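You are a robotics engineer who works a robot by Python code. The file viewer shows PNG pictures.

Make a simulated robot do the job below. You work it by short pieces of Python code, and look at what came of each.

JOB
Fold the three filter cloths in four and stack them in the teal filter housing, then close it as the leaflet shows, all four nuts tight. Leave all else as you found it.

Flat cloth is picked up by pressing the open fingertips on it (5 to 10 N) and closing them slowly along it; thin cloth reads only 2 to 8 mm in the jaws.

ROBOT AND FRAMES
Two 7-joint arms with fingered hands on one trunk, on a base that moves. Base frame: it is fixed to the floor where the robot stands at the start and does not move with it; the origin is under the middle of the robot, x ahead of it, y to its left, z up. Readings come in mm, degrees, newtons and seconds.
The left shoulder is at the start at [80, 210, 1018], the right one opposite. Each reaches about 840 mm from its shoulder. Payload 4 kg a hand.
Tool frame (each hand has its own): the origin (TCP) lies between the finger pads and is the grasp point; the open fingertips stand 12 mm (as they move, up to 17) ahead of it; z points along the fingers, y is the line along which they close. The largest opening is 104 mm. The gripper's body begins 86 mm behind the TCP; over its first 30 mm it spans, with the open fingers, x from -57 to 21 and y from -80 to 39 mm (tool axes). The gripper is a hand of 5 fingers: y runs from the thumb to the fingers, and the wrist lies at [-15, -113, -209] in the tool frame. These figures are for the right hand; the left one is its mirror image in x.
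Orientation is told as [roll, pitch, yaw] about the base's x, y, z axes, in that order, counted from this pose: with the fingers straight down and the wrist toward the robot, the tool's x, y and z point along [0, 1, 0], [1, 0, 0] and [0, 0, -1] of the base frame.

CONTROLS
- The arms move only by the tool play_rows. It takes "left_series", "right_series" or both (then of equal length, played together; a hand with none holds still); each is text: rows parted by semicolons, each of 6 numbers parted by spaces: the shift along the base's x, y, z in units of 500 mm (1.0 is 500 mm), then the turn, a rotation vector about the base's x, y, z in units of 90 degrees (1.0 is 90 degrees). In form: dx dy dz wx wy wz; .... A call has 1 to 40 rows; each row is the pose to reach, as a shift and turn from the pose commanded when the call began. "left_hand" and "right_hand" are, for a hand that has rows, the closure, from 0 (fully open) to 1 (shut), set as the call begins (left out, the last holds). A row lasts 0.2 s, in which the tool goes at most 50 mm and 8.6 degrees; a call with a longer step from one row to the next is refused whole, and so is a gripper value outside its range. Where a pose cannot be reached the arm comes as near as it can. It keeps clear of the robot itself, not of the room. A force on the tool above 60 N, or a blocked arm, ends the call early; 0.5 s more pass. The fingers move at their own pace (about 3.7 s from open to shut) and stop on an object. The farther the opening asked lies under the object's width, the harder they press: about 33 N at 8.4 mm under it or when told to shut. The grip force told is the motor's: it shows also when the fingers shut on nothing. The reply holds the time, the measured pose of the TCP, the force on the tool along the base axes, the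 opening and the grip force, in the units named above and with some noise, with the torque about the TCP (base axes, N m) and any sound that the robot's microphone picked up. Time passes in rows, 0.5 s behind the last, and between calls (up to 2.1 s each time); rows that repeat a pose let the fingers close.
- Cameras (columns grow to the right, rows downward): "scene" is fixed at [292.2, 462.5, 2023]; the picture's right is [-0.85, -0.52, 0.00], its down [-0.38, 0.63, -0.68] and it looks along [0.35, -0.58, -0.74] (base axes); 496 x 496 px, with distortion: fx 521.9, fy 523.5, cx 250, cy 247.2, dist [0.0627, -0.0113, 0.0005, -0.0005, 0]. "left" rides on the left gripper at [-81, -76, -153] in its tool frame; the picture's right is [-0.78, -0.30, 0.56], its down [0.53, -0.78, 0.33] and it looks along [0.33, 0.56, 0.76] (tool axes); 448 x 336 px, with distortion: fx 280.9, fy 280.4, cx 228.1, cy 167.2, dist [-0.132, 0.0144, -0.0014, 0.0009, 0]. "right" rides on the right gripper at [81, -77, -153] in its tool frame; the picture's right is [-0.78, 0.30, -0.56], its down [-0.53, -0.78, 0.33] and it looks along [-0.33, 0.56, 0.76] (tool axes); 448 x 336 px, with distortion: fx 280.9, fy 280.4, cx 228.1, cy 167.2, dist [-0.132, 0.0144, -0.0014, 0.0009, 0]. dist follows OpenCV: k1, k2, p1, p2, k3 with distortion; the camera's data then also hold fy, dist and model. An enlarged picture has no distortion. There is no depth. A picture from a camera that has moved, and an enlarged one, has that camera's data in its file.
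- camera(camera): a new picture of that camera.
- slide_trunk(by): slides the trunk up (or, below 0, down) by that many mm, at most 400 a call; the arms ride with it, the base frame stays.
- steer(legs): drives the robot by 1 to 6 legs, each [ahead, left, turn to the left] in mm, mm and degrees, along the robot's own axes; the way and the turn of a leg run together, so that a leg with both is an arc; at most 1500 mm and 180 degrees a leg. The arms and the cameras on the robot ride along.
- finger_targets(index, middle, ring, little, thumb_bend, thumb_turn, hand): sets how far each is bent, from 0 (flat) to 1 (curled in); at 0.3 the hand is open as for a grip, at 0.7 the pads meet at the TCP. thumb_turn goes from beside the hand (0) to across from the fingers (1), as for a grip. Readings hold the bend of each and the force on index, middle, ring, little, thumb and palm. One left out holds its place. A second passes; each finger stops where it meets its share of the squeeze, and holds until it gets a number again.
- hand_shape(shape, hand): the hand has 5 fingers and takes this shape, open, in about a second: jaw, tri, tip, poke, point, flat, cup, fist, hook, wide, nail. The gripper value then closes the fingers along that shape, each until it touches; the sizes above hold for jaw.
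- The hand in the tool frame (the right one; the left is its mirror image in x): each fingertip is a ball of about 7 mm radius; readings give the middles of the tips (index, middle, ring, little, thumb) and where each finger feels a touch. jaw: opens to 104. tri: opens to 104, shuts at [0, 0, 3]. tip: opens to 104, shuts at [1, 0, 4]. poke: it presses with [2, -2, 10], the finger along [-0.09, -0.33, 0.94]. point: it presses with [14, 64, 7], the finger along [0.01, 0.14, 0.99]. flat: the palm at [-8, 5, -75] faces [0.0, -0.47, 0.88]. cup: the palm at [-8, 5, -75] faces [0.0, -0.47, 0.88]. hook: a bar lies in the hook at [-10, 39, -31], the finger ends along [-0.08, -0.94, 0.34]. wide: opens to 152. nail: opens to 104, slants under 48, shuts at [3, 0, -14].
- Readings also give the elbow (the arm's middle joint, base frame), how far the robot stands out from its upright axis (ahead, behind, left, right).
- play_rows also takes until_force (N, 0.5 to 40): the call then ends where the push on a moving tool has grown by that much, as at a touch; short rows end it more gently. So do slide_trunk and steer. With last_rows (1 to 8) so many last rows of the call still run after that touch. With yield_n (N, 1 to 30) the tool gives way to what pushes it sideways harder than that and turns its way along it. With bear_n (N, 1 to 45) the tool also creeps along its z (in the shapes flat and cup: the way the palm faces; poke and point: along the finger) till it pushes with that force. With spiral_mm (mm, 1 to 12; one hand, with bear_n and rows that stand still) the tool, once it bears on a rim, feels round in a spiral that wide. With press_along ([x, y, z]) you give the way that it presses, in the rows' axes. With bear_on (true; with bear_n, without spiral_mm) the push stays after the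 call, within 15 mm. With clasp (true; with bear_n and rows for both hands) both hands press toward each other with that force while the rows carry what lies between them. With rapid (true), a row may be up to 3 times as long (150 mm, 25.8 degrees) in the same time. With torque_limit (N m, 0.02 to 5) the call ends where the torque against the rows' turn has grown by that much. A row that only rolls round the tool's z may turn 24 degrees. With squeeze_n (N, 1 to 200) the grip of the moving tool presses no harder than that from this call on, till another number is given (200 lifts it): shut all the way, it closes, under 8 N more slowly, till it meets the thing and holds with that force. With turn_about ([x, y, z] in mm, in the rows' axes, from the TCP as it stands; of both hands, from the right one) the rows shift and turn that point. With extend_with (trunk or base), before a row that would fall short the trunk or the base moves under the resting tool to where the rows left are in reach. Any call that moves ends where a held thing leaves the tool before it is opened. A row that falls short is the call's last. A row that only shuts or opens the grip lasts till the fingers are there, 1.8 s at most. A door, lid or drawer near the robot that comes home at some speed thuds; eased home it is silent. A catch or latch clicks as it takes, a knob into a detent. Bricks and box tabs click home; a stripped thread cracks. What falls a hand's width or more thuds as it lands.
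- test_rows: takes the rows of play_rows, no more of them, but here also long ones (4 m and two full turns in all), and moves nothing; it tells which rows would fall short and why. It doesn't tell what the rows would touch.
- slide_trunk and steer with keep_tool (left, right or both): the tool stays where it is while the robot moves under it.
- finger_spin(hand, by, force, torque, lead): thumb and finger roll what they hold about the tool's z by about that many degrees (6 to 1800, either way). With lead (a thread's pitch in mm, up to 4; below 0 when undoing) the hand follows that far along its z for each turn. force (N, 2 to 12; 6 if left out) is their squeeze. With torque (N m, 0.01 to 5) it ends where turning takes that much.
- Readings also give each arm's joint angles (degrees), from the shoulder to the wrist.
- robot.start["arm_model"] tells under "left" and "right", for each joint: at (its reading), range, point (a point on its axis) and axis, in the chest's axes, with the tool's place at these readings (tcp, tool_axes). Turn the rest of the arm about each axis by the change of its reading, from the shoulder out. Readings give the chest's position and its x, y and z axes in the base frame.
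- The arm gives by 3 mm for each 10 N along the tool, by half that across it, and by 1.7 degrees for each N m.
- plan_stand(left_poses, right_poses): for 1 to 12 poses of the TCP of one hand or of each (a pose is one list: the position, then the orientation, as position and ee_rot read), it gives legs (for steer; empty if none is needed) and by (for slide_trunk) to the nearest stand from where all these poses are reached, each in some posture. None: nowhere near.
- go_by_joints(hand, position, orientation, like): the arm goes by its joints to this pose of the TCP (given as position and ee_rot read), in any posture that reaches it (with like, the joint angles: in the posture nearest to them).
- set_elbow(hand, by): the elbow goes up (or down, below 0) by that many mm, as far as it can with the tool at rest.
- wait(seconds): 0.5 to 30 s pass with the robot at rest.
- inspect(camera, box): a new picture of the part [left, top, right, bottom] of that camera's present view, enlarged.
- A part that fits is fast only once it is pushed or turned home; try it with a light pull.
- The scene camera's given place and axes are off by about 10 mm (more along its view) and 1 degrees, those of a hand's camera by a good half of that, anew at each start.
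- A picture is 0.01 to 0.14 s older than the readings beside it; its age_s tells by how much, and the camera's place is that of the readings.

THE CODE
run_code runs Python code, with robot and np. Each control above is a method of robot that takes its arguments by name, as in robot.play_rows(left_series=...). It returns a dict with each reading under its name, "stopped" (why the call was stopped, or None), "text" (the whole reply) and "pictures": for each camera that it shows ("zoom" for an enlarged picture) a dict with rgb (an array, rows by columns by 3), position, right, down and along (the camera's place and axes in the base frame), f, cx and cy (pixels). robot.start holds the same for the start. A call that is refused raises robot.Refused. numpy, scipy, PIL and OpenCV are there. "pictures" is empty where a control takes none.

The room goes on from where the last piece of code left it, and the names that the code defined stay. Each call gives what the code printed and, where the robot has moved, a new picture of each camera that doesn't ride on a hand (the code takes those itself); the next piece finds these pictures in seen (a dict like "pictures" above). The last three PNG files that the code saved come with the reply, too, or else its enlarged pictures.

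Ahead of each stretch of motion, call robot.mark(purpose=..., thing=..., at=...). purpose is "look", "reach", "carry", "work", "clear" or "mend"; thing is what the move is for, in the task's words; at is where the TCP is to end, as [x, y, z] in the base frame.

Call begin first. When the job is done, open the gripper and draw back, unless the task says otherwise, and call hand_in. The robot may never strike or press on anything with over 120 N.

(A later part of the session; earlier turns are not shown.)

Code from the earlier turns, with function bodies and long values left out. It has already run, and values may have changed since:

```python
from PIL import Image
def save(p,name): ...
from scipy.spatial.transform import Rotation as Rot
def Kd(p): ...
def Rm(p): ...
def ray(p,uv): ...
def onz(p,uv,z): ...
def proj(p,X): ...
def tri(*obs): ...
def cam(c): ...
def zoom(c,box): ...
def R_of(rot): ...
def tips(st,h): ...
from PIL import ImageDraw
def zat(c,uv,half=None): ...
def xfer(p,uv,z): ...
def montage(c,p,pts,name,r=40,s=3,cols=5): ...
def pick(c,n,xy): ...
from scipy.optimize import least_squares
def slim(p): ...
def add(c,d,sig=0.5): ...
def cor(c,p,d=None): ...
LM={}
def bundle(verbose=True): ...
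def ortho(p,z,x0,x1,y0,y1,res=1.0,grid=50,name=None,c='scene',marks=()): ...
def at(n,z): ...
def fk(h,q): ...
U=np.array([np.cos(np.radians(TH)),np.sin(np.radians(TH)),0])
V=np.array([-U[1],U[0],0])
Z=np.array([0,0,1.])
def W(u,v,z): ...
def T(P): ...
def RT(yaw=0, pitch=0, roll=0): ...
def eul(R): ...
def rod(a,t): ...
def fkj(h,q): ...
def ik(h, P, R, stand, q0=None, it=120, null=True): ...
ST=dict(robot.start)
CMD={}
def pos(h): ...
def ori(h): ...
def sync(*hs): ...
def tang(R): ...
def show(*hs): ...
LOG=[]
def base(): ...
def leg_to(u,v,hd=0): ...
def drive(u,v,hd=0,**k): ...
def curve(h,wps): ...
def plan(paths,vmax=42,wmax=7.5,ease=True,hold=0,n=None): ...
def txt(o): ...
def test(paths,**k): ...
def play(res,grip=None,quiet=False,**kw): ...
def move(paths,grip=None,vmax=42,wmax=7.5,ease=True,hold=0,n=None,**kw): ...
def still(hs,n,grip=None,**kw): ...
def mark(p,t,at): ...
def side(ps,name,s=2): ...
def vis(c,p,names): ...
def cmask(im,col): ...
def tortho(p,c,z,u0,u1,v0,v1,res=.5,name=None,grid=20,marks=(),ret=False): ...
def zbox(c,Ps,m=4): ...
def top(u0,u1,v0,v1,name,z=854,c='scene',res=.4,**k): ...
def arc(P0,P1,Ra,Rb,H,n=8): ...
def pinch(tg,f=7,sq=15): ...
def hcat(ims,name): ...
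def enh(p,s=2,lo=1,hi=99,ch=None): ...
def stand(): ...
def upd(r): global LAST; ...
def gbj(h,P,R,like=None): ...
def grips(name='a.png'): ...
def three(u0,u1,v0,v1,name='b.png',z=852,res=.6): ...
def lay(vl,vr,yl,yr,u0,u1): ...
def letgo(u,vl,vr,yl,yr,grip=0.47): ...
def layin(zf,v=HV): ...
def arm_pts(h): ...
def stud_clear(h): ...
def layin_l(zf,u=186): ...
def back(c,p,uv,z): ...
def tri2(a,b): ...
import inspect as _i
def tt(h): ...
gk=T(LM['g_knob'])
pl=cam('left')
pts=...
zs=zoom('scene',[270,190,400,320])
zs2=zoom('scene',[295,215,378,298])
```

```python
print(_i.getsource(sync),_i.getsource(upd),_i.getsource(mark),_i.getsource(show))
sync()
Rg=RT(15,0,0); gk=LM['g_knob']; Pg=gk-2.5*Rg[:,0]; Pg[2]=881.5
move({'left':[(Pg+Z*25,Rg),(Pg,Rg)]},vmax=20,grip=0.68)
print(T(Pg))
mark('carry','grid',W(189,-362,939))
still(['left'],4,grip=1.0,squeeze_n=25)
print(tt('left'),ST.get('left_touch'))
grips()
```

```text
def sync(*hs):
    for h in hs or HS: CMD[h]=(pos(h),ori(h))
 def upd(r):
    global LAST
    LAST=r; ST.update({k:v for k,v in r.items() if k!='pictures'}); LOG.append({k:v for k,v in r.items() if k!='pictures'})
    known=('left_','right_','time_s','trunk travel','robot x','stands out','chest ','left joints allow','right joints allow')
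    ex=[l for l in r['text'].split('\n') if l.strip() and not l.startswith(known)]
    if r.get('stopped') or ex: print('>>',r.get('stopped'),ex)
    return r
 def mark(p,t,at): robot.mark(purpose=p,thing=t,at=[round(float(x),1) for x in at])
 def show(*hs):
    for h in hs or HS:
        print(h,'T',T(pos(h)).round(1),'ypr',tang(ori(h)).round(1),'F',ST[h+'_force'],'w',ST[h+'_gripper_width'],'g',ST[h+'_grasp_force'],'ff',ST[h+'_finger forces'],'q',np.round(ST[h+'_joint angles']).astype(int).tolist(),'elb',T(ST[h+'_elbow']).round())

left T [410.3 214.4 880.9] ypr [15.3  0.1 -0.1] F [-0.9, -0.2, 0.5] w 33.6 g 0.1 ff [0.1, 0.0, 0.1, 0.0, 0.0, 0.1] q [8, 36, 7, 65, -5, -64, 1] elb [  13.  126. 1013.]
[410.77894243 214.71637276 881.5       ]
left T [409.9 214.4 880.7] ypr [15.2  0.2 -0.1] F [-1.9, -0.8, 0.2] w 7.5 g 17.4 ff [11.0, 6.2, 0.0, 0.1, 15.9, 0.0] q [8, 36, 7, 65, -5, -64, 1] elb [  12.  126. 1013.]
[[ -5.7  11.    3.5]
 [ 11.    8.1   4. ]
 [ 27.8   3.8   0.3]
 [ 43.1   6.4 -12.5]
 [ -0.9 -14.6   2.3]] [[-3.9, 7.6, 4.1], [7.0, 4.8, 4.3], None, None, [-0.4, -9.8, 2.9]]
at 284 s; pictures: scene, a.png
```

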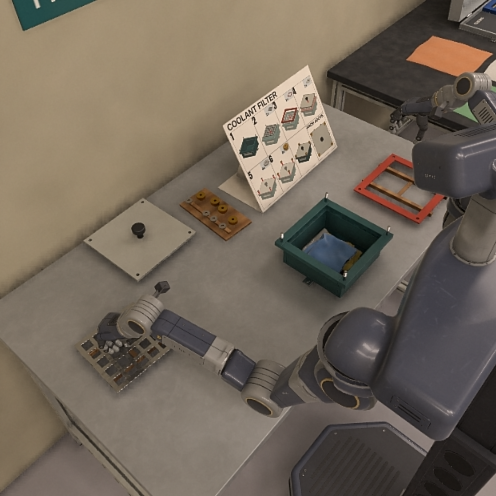

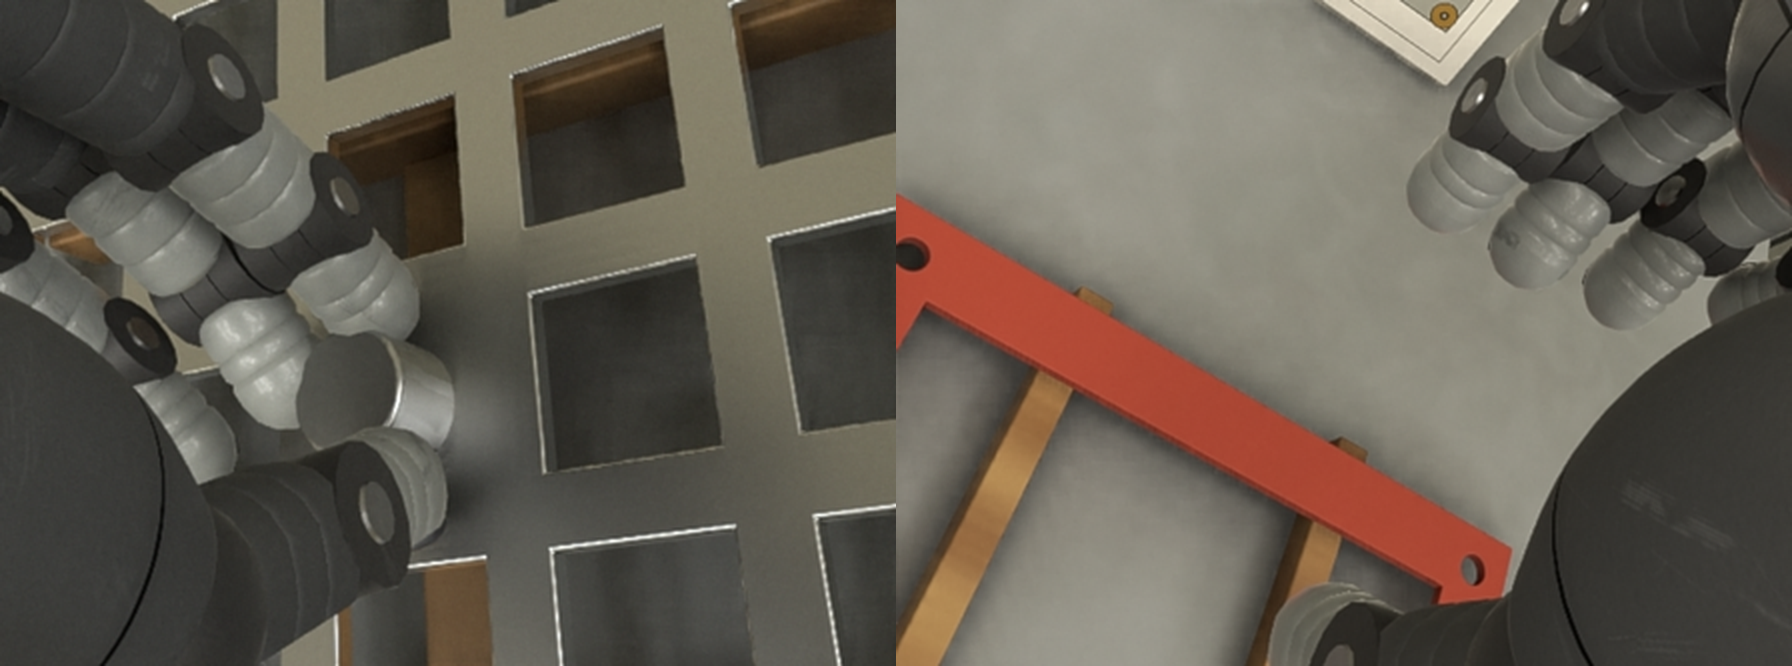

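```python
P0,R0=CMD['left']
move({'left':[(P0+Z*12,None),(P0+Z*55,None)]},vmax=16)
print(tt('left'),ST.get('left_touch'),ST.get('left_ft_torque'))
pl=cam('left'); zs=zbox('scene',[LM[k]+Z*dz for k in('g_nl','g_nr','g_fl','g_fr') for dz in (30,80)],m=6)
side([pl,zs],'a.png',2)
```

```text
left T [410.4 214.2 935.4] ypr [15.2  0.1 -0.2] F [-0.5, 0.0, -7.6] w 6.0 g 25.4 ff [23.7, 14.7, 0.0, 0.1, 21.2, 0.0] q [8, 40, 7, 71, -5, -73, 0] elb [  28.  128. 1024.]
[[ -4.8   8.2   2.6]
 [ 11.5  12.    4.5]
 [ 27.8   3.8   0.3]
 [ 43.1   6.4 -12.5]
 [  9.6 -11.6   0.9]] [[-2.6, 5.5, 2.5], [9.6, 8.6, 4.9], None, None, [7.7, -7.4, 2.1]] [-0.02, -0.03, 0.16]
at 286 s; pictures: scene, a.png
```

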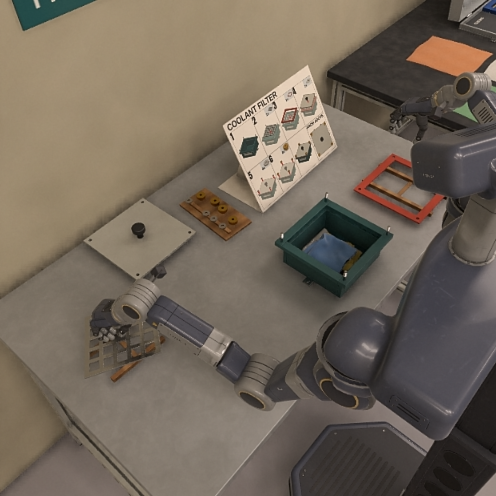

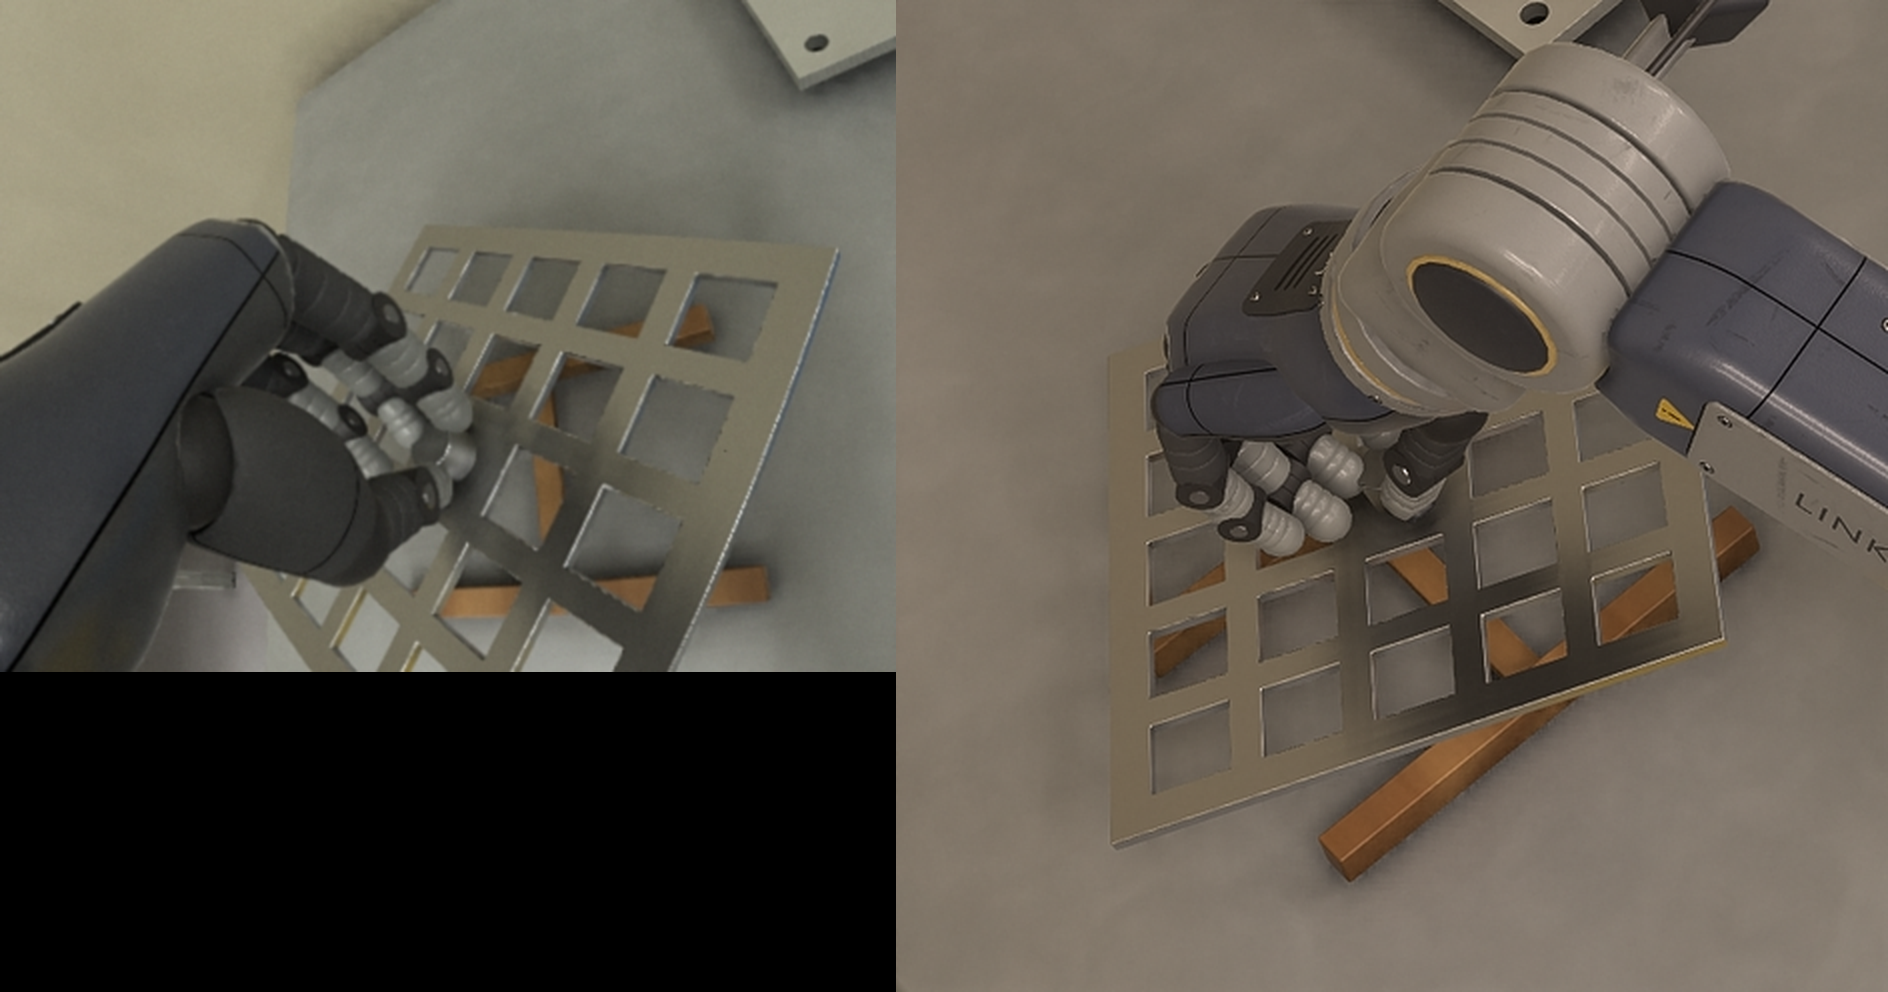

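```python
def fitpose(obs,P0,R0):
    # obs: list of (corrected pic, uv, model point)
    def f(x):
        R=Rot.from_rotvec(x[3:]/100).as_matrix()@R0; r=[]
        for p,uv,m in obs:
            o,v=ray(p,uv); X=P0+x[:3]+R@np.array(m,float)-o; r+=list(X-v*(X@v))
        return np.array(r)
    s=least_squares(f,np.zeros(6)); x=s.x
    return P0+x[:3],Rot.from_rotvec(x[3:]/100).as_matrix()@R0,np.linalg.norm(f(x).reshape(-1,3),axis=1).round(1)
TB=np.array([U,V,Z]).T   # table axes
def tpose(P,R): return T(P).round(1),Rot.from_matrix(TB.T@R).as_euler('ZYX',degrees=True).round(1)
def RZ(a): return TB@Rot.from_euler('z',a,degrees=True).as_matrix()
L_,S_=cor('left',pl),cor('scene',zs); a=92.4
obs=[(L_,np.array([425,226])/2,(a,a,0)),(L_,np.array([839,248])/2,(a,-a,0)),
 (S_,np.array([1110-896,355])/2,(a,a,0)),(S_,np.array([1112-896,845])/2,(-a,a,0)),(S_,np.array([1724-896,638])/2,(-a,-a,0))]
Pg_,Rg_,e=fitpose(obs,W(410,217,923),RZ(-25)); print(tpose(Pg_,Rg_),e, np.degrees(np.arccos(Rg_[2,2])), (Pg_-pos('left'))@ori('left'))
print([T(Pg_+Rg_@np.array([i*a,j*a,0])).round() for i in(1,-1) for j in (1,-1)])
grips('b.png'); print(tt('left'))
```

```text
(array([408.1, 220.6, 924.1]), array([-35.1,   5.4, -11.1])) [0.9 0.4 0.6 0.3 0.2] 12.304087542252898 [ 6.7985922  -0.62931415 11.30276754]
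[array([534., 243., 898.]), array([432.,  92., 933.]), array([384., 349., 915.]), array([282., 198., 950.])]
[[ -4.8   8.2   2.6]
 [ 11.5  12.    4.5]
 [ 27.8   3.8   0.3]
 [ 43.1   6.4 -12.5]
 [  9.6 -11.6   0.9]]
at 286 s; pictures: b.png
```

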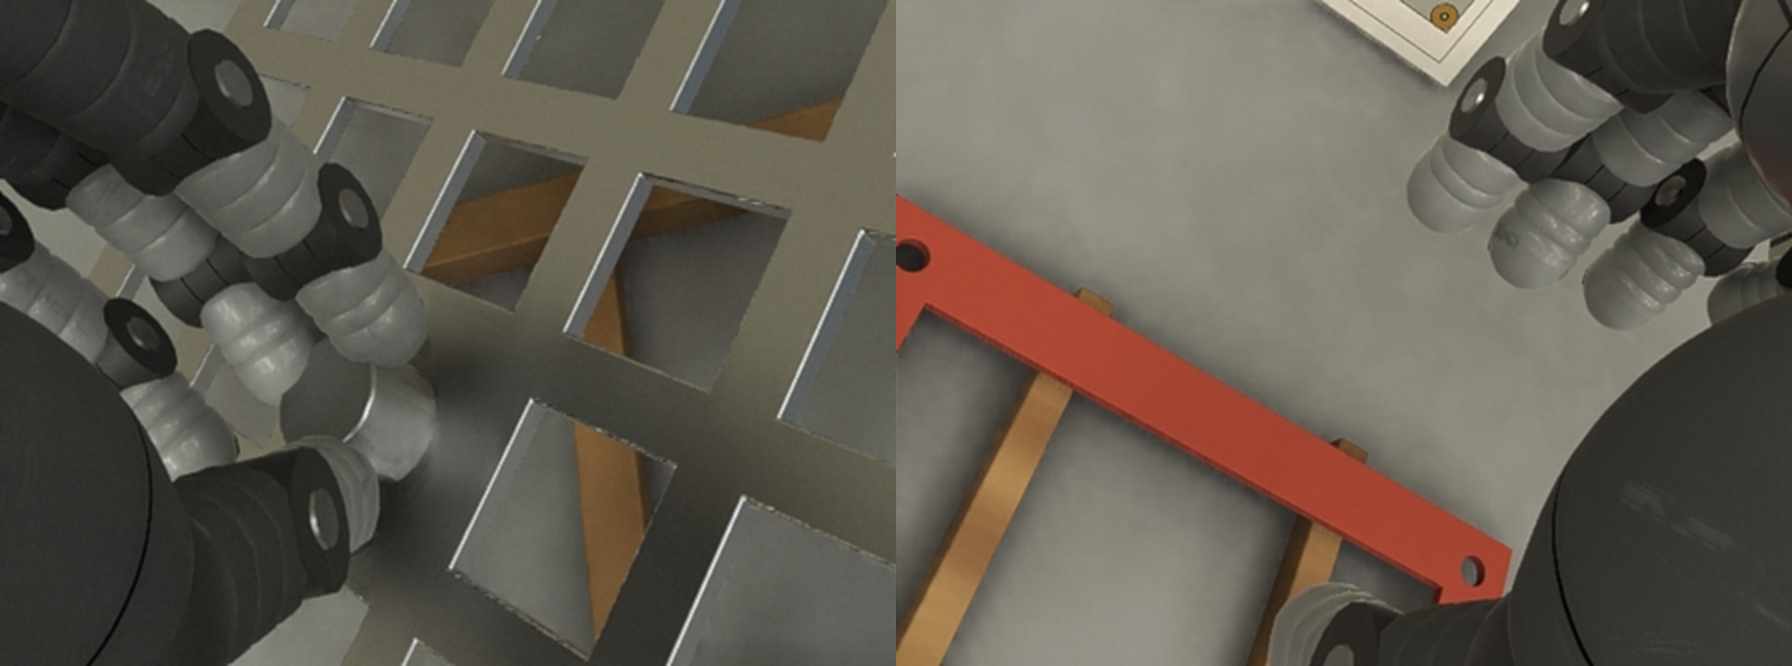

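```python
def inhand(h,P,R): return ((P-pos(h))@ori(h), ori(h).T@R)
def handfor(G,P,R):
    Rh=R@G[1].T; return P-Rh@G[0],Rh
G=inhand('left',Pg_,Rg_)
HC=np.mean([LM[k] for k in('s_nl','s_fl','s_fr','s_nr')],axis=0); print(T(HC))
Pf,Rf=handfor(G,W(189.2,-362.2,927),RZ(-89.6)); print(T(Pf),tang(Rf),ik('left',Pf,Rf,stand(),ST['left_joint angles']))
sync('left')
move({'left':[handfor(G,W(370,140,928),RZ(-45)),handfor(G,W(280,-40,935),RZ(-68))]},vmax=30,wmax=4)
print(tt('left'),ST.get('left_touch'))
Pp=pos('left')+ori('left')@G[0]; Rp=ori('left')@G[1]
GC={'fl':(a,a,0),'fr':(a,-a,0),'nl':(-a,a,0),'nr':(-a,-a,0)}
pl=cam('left'); zs=zbox('scene',[Pp+Rp@np.array(m) for m in GC.values()],m=8)
side([pl,zs],'a.png',2)
print({k:(proj(cor('left',pl),Pp+Rp@np.array(m))*2).round() for k,m in GC.items()})
print({k:(proj(cor('scene',zs),Pp+Rp@np.array(m))*2+[896,0]).round() for k,m in GC.items()})
```

```text
[ 189.01123952 -362.17020937  975.18918445]
[ 183.19403568 -366.73749529  937.84937673] [-40.10280689  12.04239442   2.783684  ] (array([-45.,  36., -24.,  74., -12., -65.,  30.]), np.float64(0.0), 50, array([-2.700e+01,  1.000e+00,  1.012e+03]))
>> stopped in row 11 (left hand): the held thing left the tool; the commanded pose is now the measured one ['stopped in row 11 (left hand): the held thing left the tool; the commanded pose is now the measured one']
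left T [303.6   5.7 944.5] ypr [-11.7  12.3   3.4] F [1.3, 0.4, -2.1] w 0.0 g 10.7 ff [0.1, 0.1, 0.0, 0.0, 0.1, 0.0] q [-8, 13, -4, 104, -3, -68, 1] elb [-100.  102.  970.]
[[ -6.1   6.3   4.7]
 [ 10.9   2.2   3.2]
 [ 26.8   3.8  -0. ]
 [ 42.5   4.3 -11.2]
 [ -0.3  -2.9   1.2]] [[-2.6, 5.5, 2.5], [9.6, 8.6, 4.9], None, None, [7.7, -7.4, 2.1]]
{'fl': array([[424., 223.]]), 'fr': array([[836., 247.]]), 'nl': array([[237., 564.]]), 'nr': array([[511., 935.]])}
{'fl': array([[1185.,  174.]]), 'fr': array([[1814.,  281.]]), 'nl': array([[977., 706.]]), 'nr': array([[1660.,  835.]])}
at 288 s; pictures: scene, a.png
```

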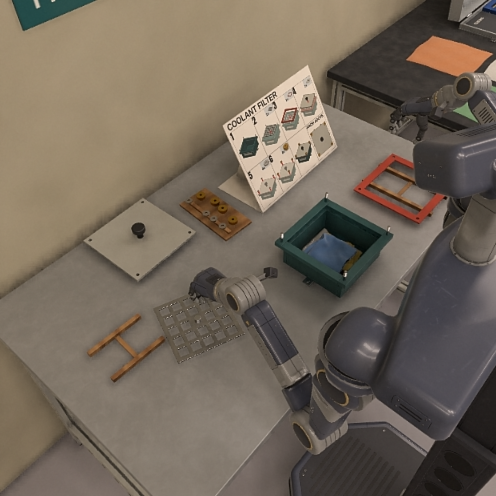

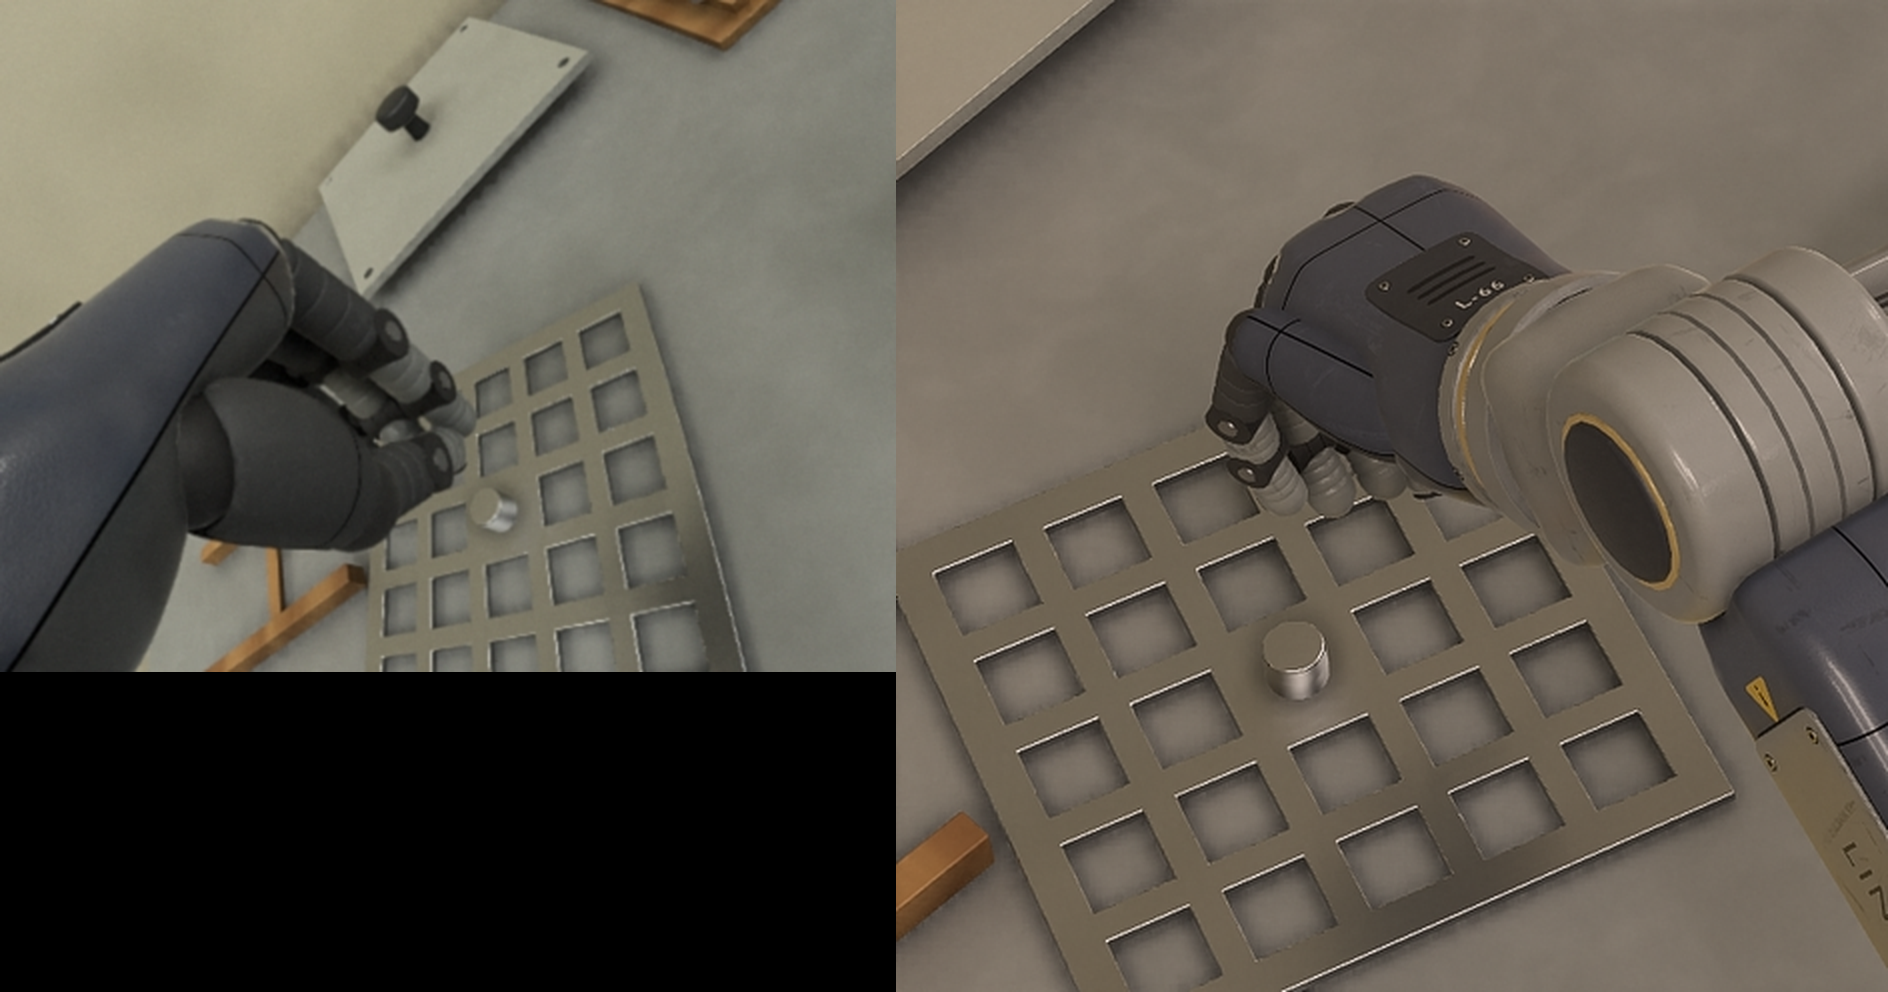

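```python
L_,S_=cor('left',pl),cor('scene',zs)
print(T(tri((L_,np.array([486,507])/2),(S_,np.array([1293-896,646])/2))[0]))
kc=onz(S_,np.array([1293-896,646])/2,869); print(T(kc))
print([T(onz(S_,np.array([x-896,y])/2,869)).round(1) for x,y in[(1262,647),(1325,645)]])
zs=zbox('scene',[kc+np.array([i*140,j*140,0]) for i in(1,-1) for j in(1,-1)])
kt=T(kc)
k=proj(cor('scene',cam('scene')),kc)[0]; zk=zoom('scene',[k[0]-20,k[1]-20,k[0]+20,k[1]+20])
zl=zat('left',(243,254))
hcat([tortho(zs,'scene',855,kt[0]-135,kt[0]+135,kt[1]-135,kt[1]+135,0.3),tortho(zk,'scene',869,kt[0]-20,kt[0]+20,kt[1]-20,kt[1]+20,0.08,grid=5),tortho(zl,'left',869,kt[0]-20,kt[0]+20,kt[1]-20,kt[1]+20,0.08,grid=5)],'c.png')
```

```text
[329.66735598  43.0582997  867.1       ]
[329.30454406  43.61378354 869.        ]
[array([335.7,  49.6, 869. ]), array([322.7,  37.5, 869. ])]
at 288 s; pictures: c.png
```

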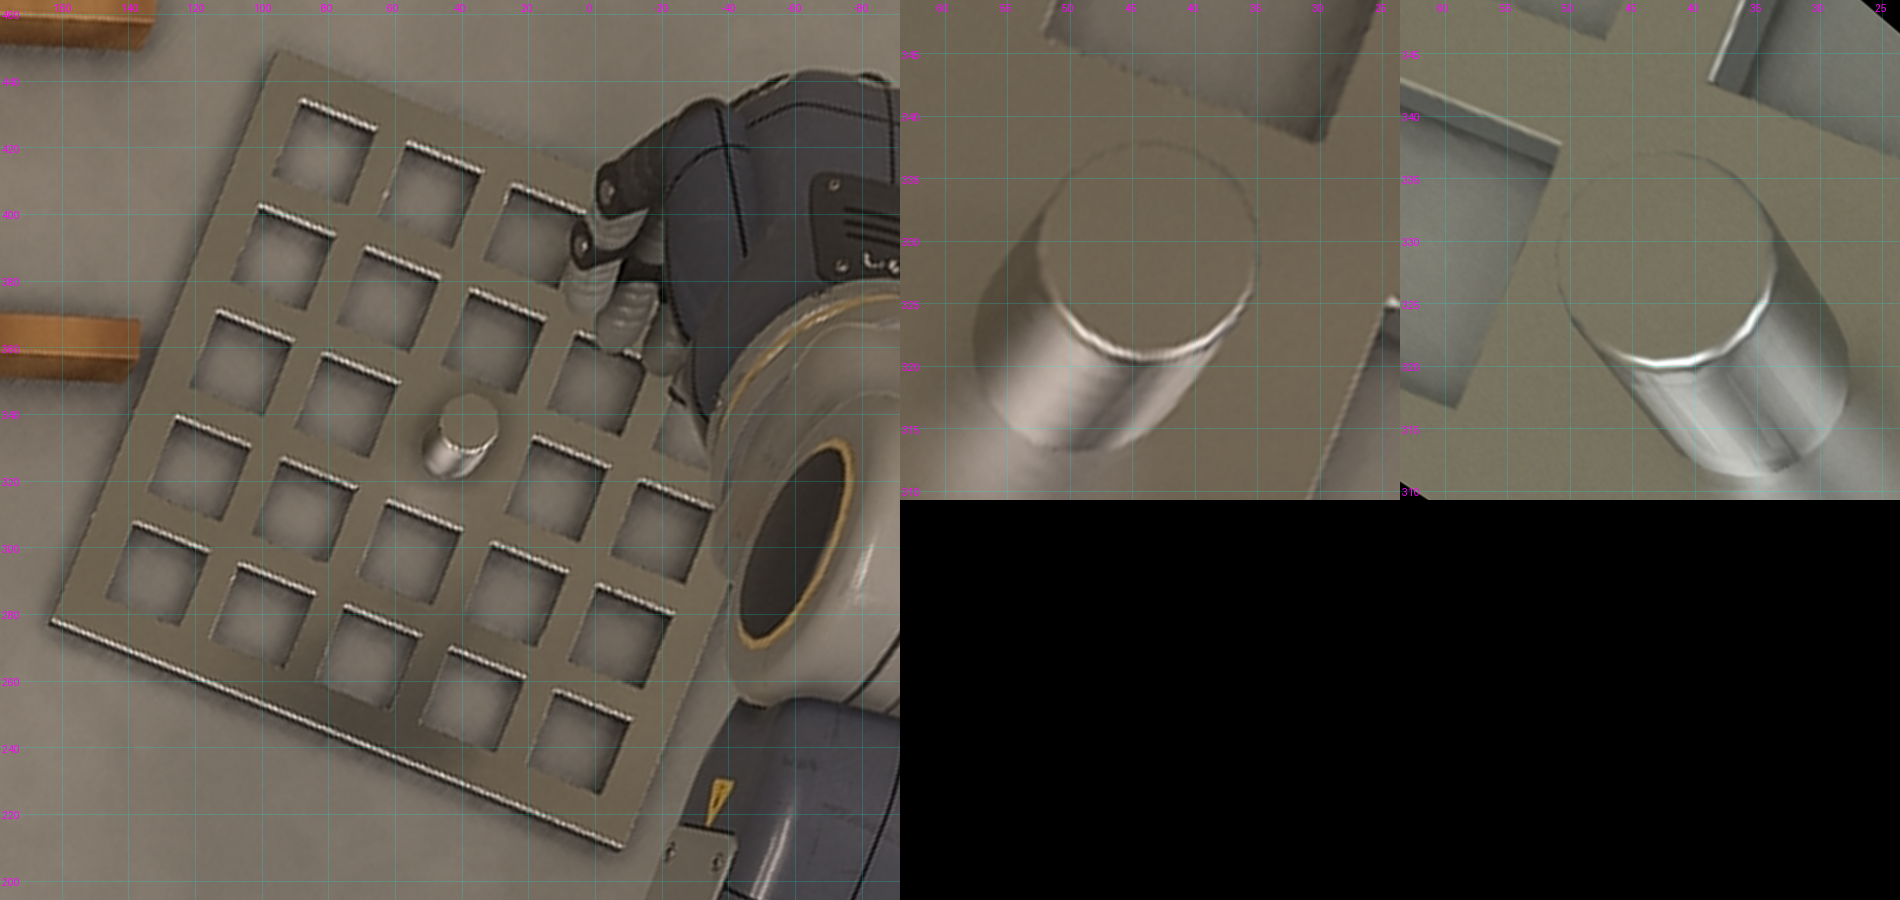

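```python
sync('left')
Rg=RT(0,0,0); gk=W(329.6,43.0,867.3); Pg=gk-2.0*Rg[:,0]+0.5*Rg[:,1]; Pg[2]=865
mark('mend','grid',Pg)
move({'left':[(Pg+Z*45+W(-4,-6,0)-W(0,0,0),RT(-2,2,0)),(Pg+Z*20,Rg)]},vmax=18,wmax=4,grip=0.73,squeeze_n=200)
print(tt('left'))
zl=zoom('left',[190,180,290,255])
kt=T(gk)
hcat([enh(zl,2),tortho(zl,'left',867.3,kt[0]-20,kt[0]+20,kt[1]-20,kt[1]+20,0.08,grid=5)],'c.png')
```

```text
left T [330.1  41.1 885.3] ypr [-0.2 -0.2  0. ] F [0.7, 0.8, 1.8] w 27.9 g 0.0 ff [0.0, 0.0, 0.1, 0.0, 0.0, 0.1] q [-7, 21, -1, 88, -4, -72, 8] elb [-59.  98. 980.]
[[ -5.7  21.7   2.9]
 [ 11.1  21.3   3.8]
 [ 27.   22.   -0.2]
 [ 42.1  22.9 -11.5]
 [  0.4 -22.    2.2]]
at 290 s; pictures: scene, c.png
```

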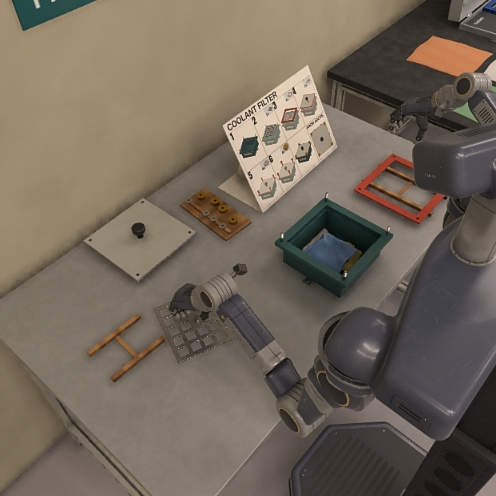

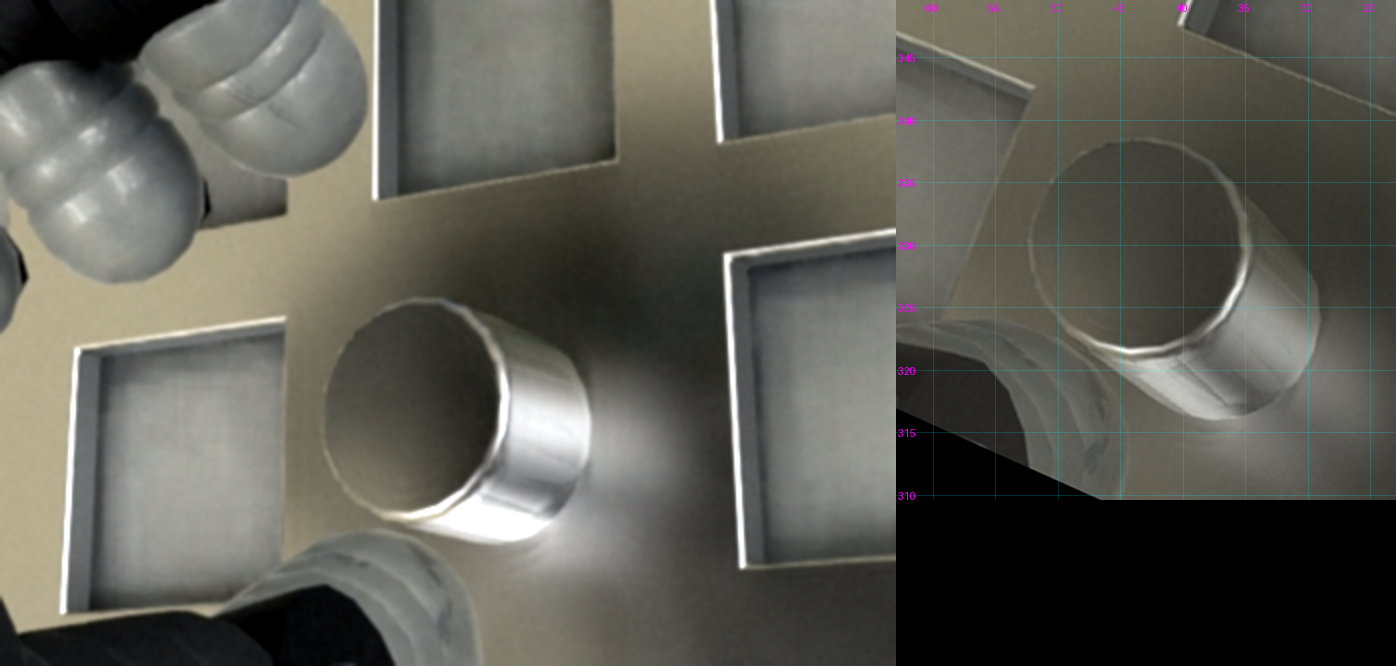

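```python
Pg=W(330.3,41.4,862.5)
move({'left':[(Pg,Rg)]},vmax=6,ease=False,until_force=5)
print(tt('left'),ST.get('left_touch'))
still(['left'],4,grip=0.90,squeeze_n=200)
print(tt('left'),ST.get('left_touch'),ST.get('left_mean force'))
zl=zoom('left',[170,160,300,260]); side([zl],'a.png',2)
```

```text
>> stopped in row 4 (left hand): the force on the tool changed by as much as was asked; the commanded pose now lies on the row's line, as far along as the tool got ["stopped in row 4 (left hand): the force on the tool changed by as much as was asked; the commanded pose now lies on the row's line, as far along as the tool got"]
left T [330.9  41.8 865.8] ypr [-0.2 -0.2  0. ] F [0.7, 0.1, 2.6] w 26.1 g 0.1 ff [0.0, 0.0, 0.0, 0.0, 2.7, 0.0] q [-7, 20, -1, 85, -4, -69, 8] elb [-65.  98. 978.]
[[ -5.7  21.7   2.9]
 [ 11.1  21.3   3.8]
 [ 27.   22.   -0.2]
 [ 42.1  22.9 -11.5]
 [  0.4 -22.    2.2]] [None, None, None, None, [-3.3, -25.2, 11.6]]
left T [330.8  41.1 865.9] ypr [-0.2 -0.   0. ] F [2.0, -1.1, 2.4] w 10.9 g 4.9 ff [5.8, 0.1, 0.1, 0.0, 2.6, 0.0] q [-7, 20, -1, 86, -4, -68, 8] elb [-66.  98. 977.]
[[ -5.6  13.7   4.6]
 [ 11.3  13.3   3. ]
 [ 27.3   7.9  -0.3]
 [ 42.8  10.  -12.7]
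 [  1.4 -13.3   3. ]] [[-5.7, 11.0, 6.8], None, None, None, [0.5, -6.8, 2.7]] [-0.44, -0.23, 3.07]
at 294 s; pictures: scene, a.png
```

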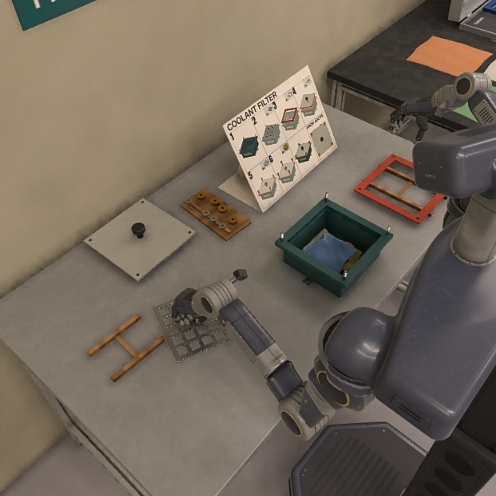

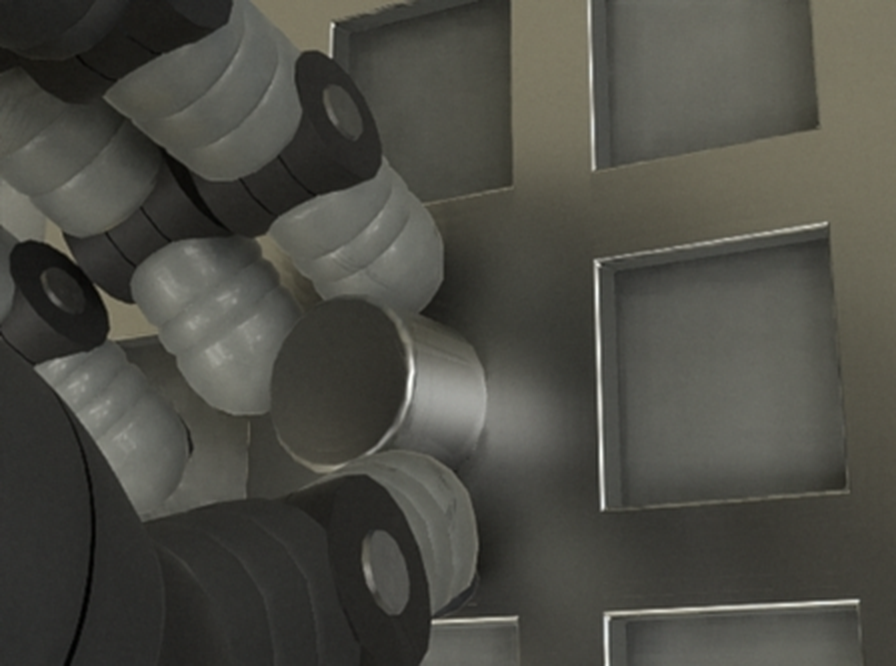

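```python
L_=cor('left',zl)
def tl(h,X): return ((X-pos(h))@ori(h)).round(1)
for z in (866,867.5,869): print(z,tl('left',onz(L_,np.array([342,384])/2,z)))
im=Image.fromarray(zl['rgb']).resize((896,666),Image.LANCZOS); d=ImageDraw.Draw(im)
for t in tips(ST,'left'):
    c=proj(L_,t)[0]*2; r=7*zl['f']*2/((t-L_['position'])@L_['along']); d.ellipse([c[0]-r,c[1]-r,c[0]+r,c[1]+r],outline=(255,0,0))
im.save('b.png')
print([ (l['left_fingertips'][:2],l['left_fingertips'][4],l['left_finger forces']) for l in LOG[-2:]], ST['left_bend'])
```

```text
866 [ 3.1  2.8 -0.1]
867.5 [ 2.2  2.  -1.6]
869 [ 1.4  1.3 -3.1]
[([[-5.7, 21.7, 2.9], [11.1, 21.3, 3.8]], [0.4, -22.0, 2.2], [0.0, 0.0, 0.0, 0.0, 2.7, 0.0]), ([[-5.6, 13.7, 4.6], [11.3, 13.3, 3.0]], [1.4, -13.3, 3.0], [5.8, 0.1, 0.1, 0.0, 2.6, 0.0])] [0.64, 0.66, 0.69, 0.7, 0.66, 1.0]
at 294 s; pictures: b.png
```

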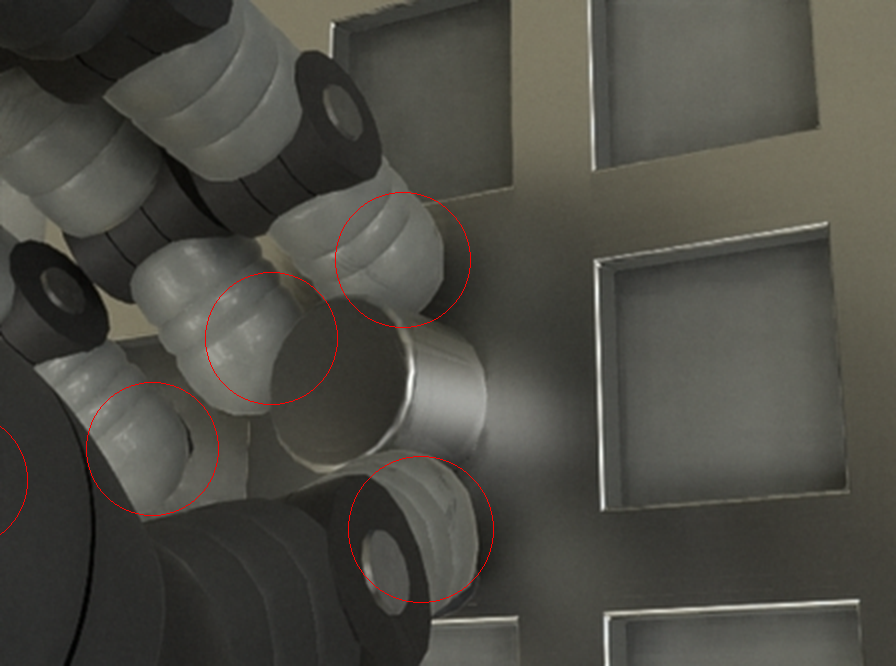

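```python
P0,R0=CMD['left']
move({'left':[(P0-2.0*R0[:,0]-0.3*Z,None)]},n=1,hold=4,grip=0.94,ease=False)
print(tt('left'),ST.get('left_touch'),ST.get('left_mean force'),ST['left_bend'])
still(['left'],3)
print(tt('left'),ST.get('left_touch'),ST.get('left_mean force'),ST['left_bend'])
zl=zoom('left',[170,160,300,260]); side([zl],'a.png',2)
```

```text
left T [330.5  40.9 865.7] ypr [0.  0.1 0.2] F [1.5, 2.2, 4.1] w 9.8 g 12.2 ff [11.0, 1.9, 0.0, 0.1, 10.0, 0.0] q [-7, 20, -1, 85, -5, -68, 9] elb [-66.  97. 977.]
[[ -7.3  13.    4.2]
 [ 10.1  11.2   3.4]
 [ 27.8   7.1  -0.1]
 [ 43.4   9.7 -12.1]
 [  0.7 -12.    2.2]] [[-5.1, 11.0, 6.2], [6.4, 7.0, 3.0], None, None, [0.3, -7.0, 2.5]] [0.89, 1.74, 3.75] [0.65, 0.68, 0.7, 0.7, 0.66, 1.0]
left T [330.3  40.1 865.9] ypr [-0.1  0.1  0.2] F [0.8, 0.5, 4.3] w 8.5 g 11.7 ff [11.9, 3.4, 0.1, 0.0, 12.3, 0.0] q [-7, 20, -1, 86, -5, -68, 9] elb [-66.  97. 977.]
[[ -5.1  14.    3.5]
 [ 10.1  11.2   3.4]
 [ 27.8   7.1  -0.1]
 [ 43.4   9.7 -12.1]
 [  0.7 -12.    2.2]] [[-4.0, 10.7, 5.7], [6.6, 7.2, 3.1], None, None, [1.0, -7.1, 3.8]] [1.27, 1.44, 4.36] [0.65, 0.68, 0.7, 0.7, 0.67, 1.0]
at 296 s; pictures: scene, a.png
```

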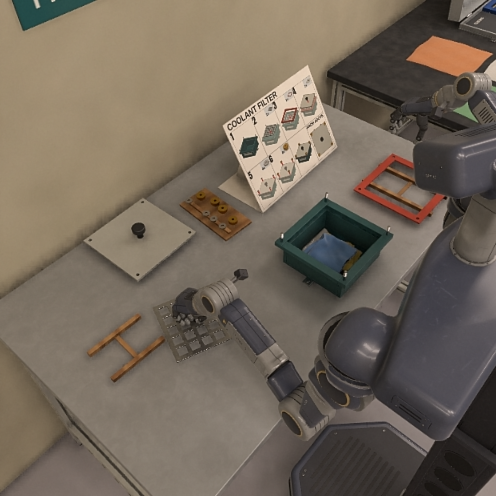

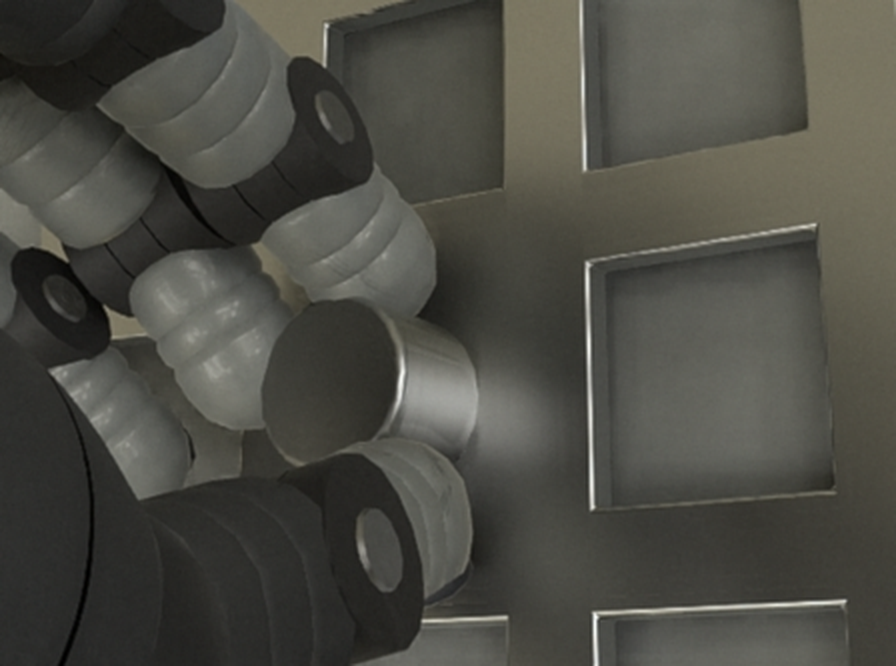

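```python
P0,R0=CMD['left']
move({'left':[(P0+Z*17,None)]},vmax=5,hold=2,ease=False)
print(tt('left'),ST.get('left_touch'),ST.get('left_mean force'),ST['left_bend'])
z1=zoom('left',[170,160,300,260])
upd(robot.wait(seconds=1.0)); show('left')
print(tt('left'),ST.get('left_touch'),ST.get('left_mean force'),ST['left_bend'])
z2=zoom('left',[170,160,300,260]); side([z1,z2],'a.png',2)
```

```text
>> stopped in row 5 (left hand): the held thing left the tool; the commanded pose is now the measured one ['stopped in row 5 (left hand): the held thing left the tool; the commanded pose is now the measured one']
left T [330.9  39.2 881.3] ypr [-0.1 -0.1  0.1] F [-0.5, -0.7, -0.6] w 5.8 g 0.1 ff [0.0, 0.0, 0.0, 0.0, 0.0, 0.1] q [-7, 21, -1, 87, -5, -71, 8] elb [-61.  97. 979.]
[[ -5.7   8.4   2.9]
 [ 10.8  10.3   2.5]
 [ 26.5   9.6  -0.6]
 [ 42.9  11.7 -11.9]
 [ -0.1  -5.8   2.3]] [[-4.0, 10.7, 5.7], [6.6, 7.2, 3.1], None, None, [1.0, -7.1, 3.8]] [1.27, 1.44, 4.36] [0.7, 0.69, 0.68, 0.68, 0.69, 1.0]
left T [330.5  39.2 881.2] ypr [-0.1 -0.1  0.1] F [-0.4, -0.5, -0.6] w 6.6 g 0.0 ff [0.0, 0.0, 0.0, 0.0, 0.1, 0.1] q [-7, 21, -1, 87, -5, -71, 8] elb [-61.  97. 979.]
[[ -5.3  10.    3.7]
 [ 10.7  10.5   4.2]
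 [ 27.1  11.3  -0.2]
 [ 42.4  12.8 -11.8]
 [ -0.4  -9.9   3.6]] [[-4.0, 10.7, 5.7], [6.6, 7.2, 3.1], None, None, [1.0, -7.1, 3.8]] [-0.47, -0.56, -0.66] [0.69, 0.68, 0.68, 0.67, 0.68, 1.0]
at 298 s; pictures: scene, a.png
```

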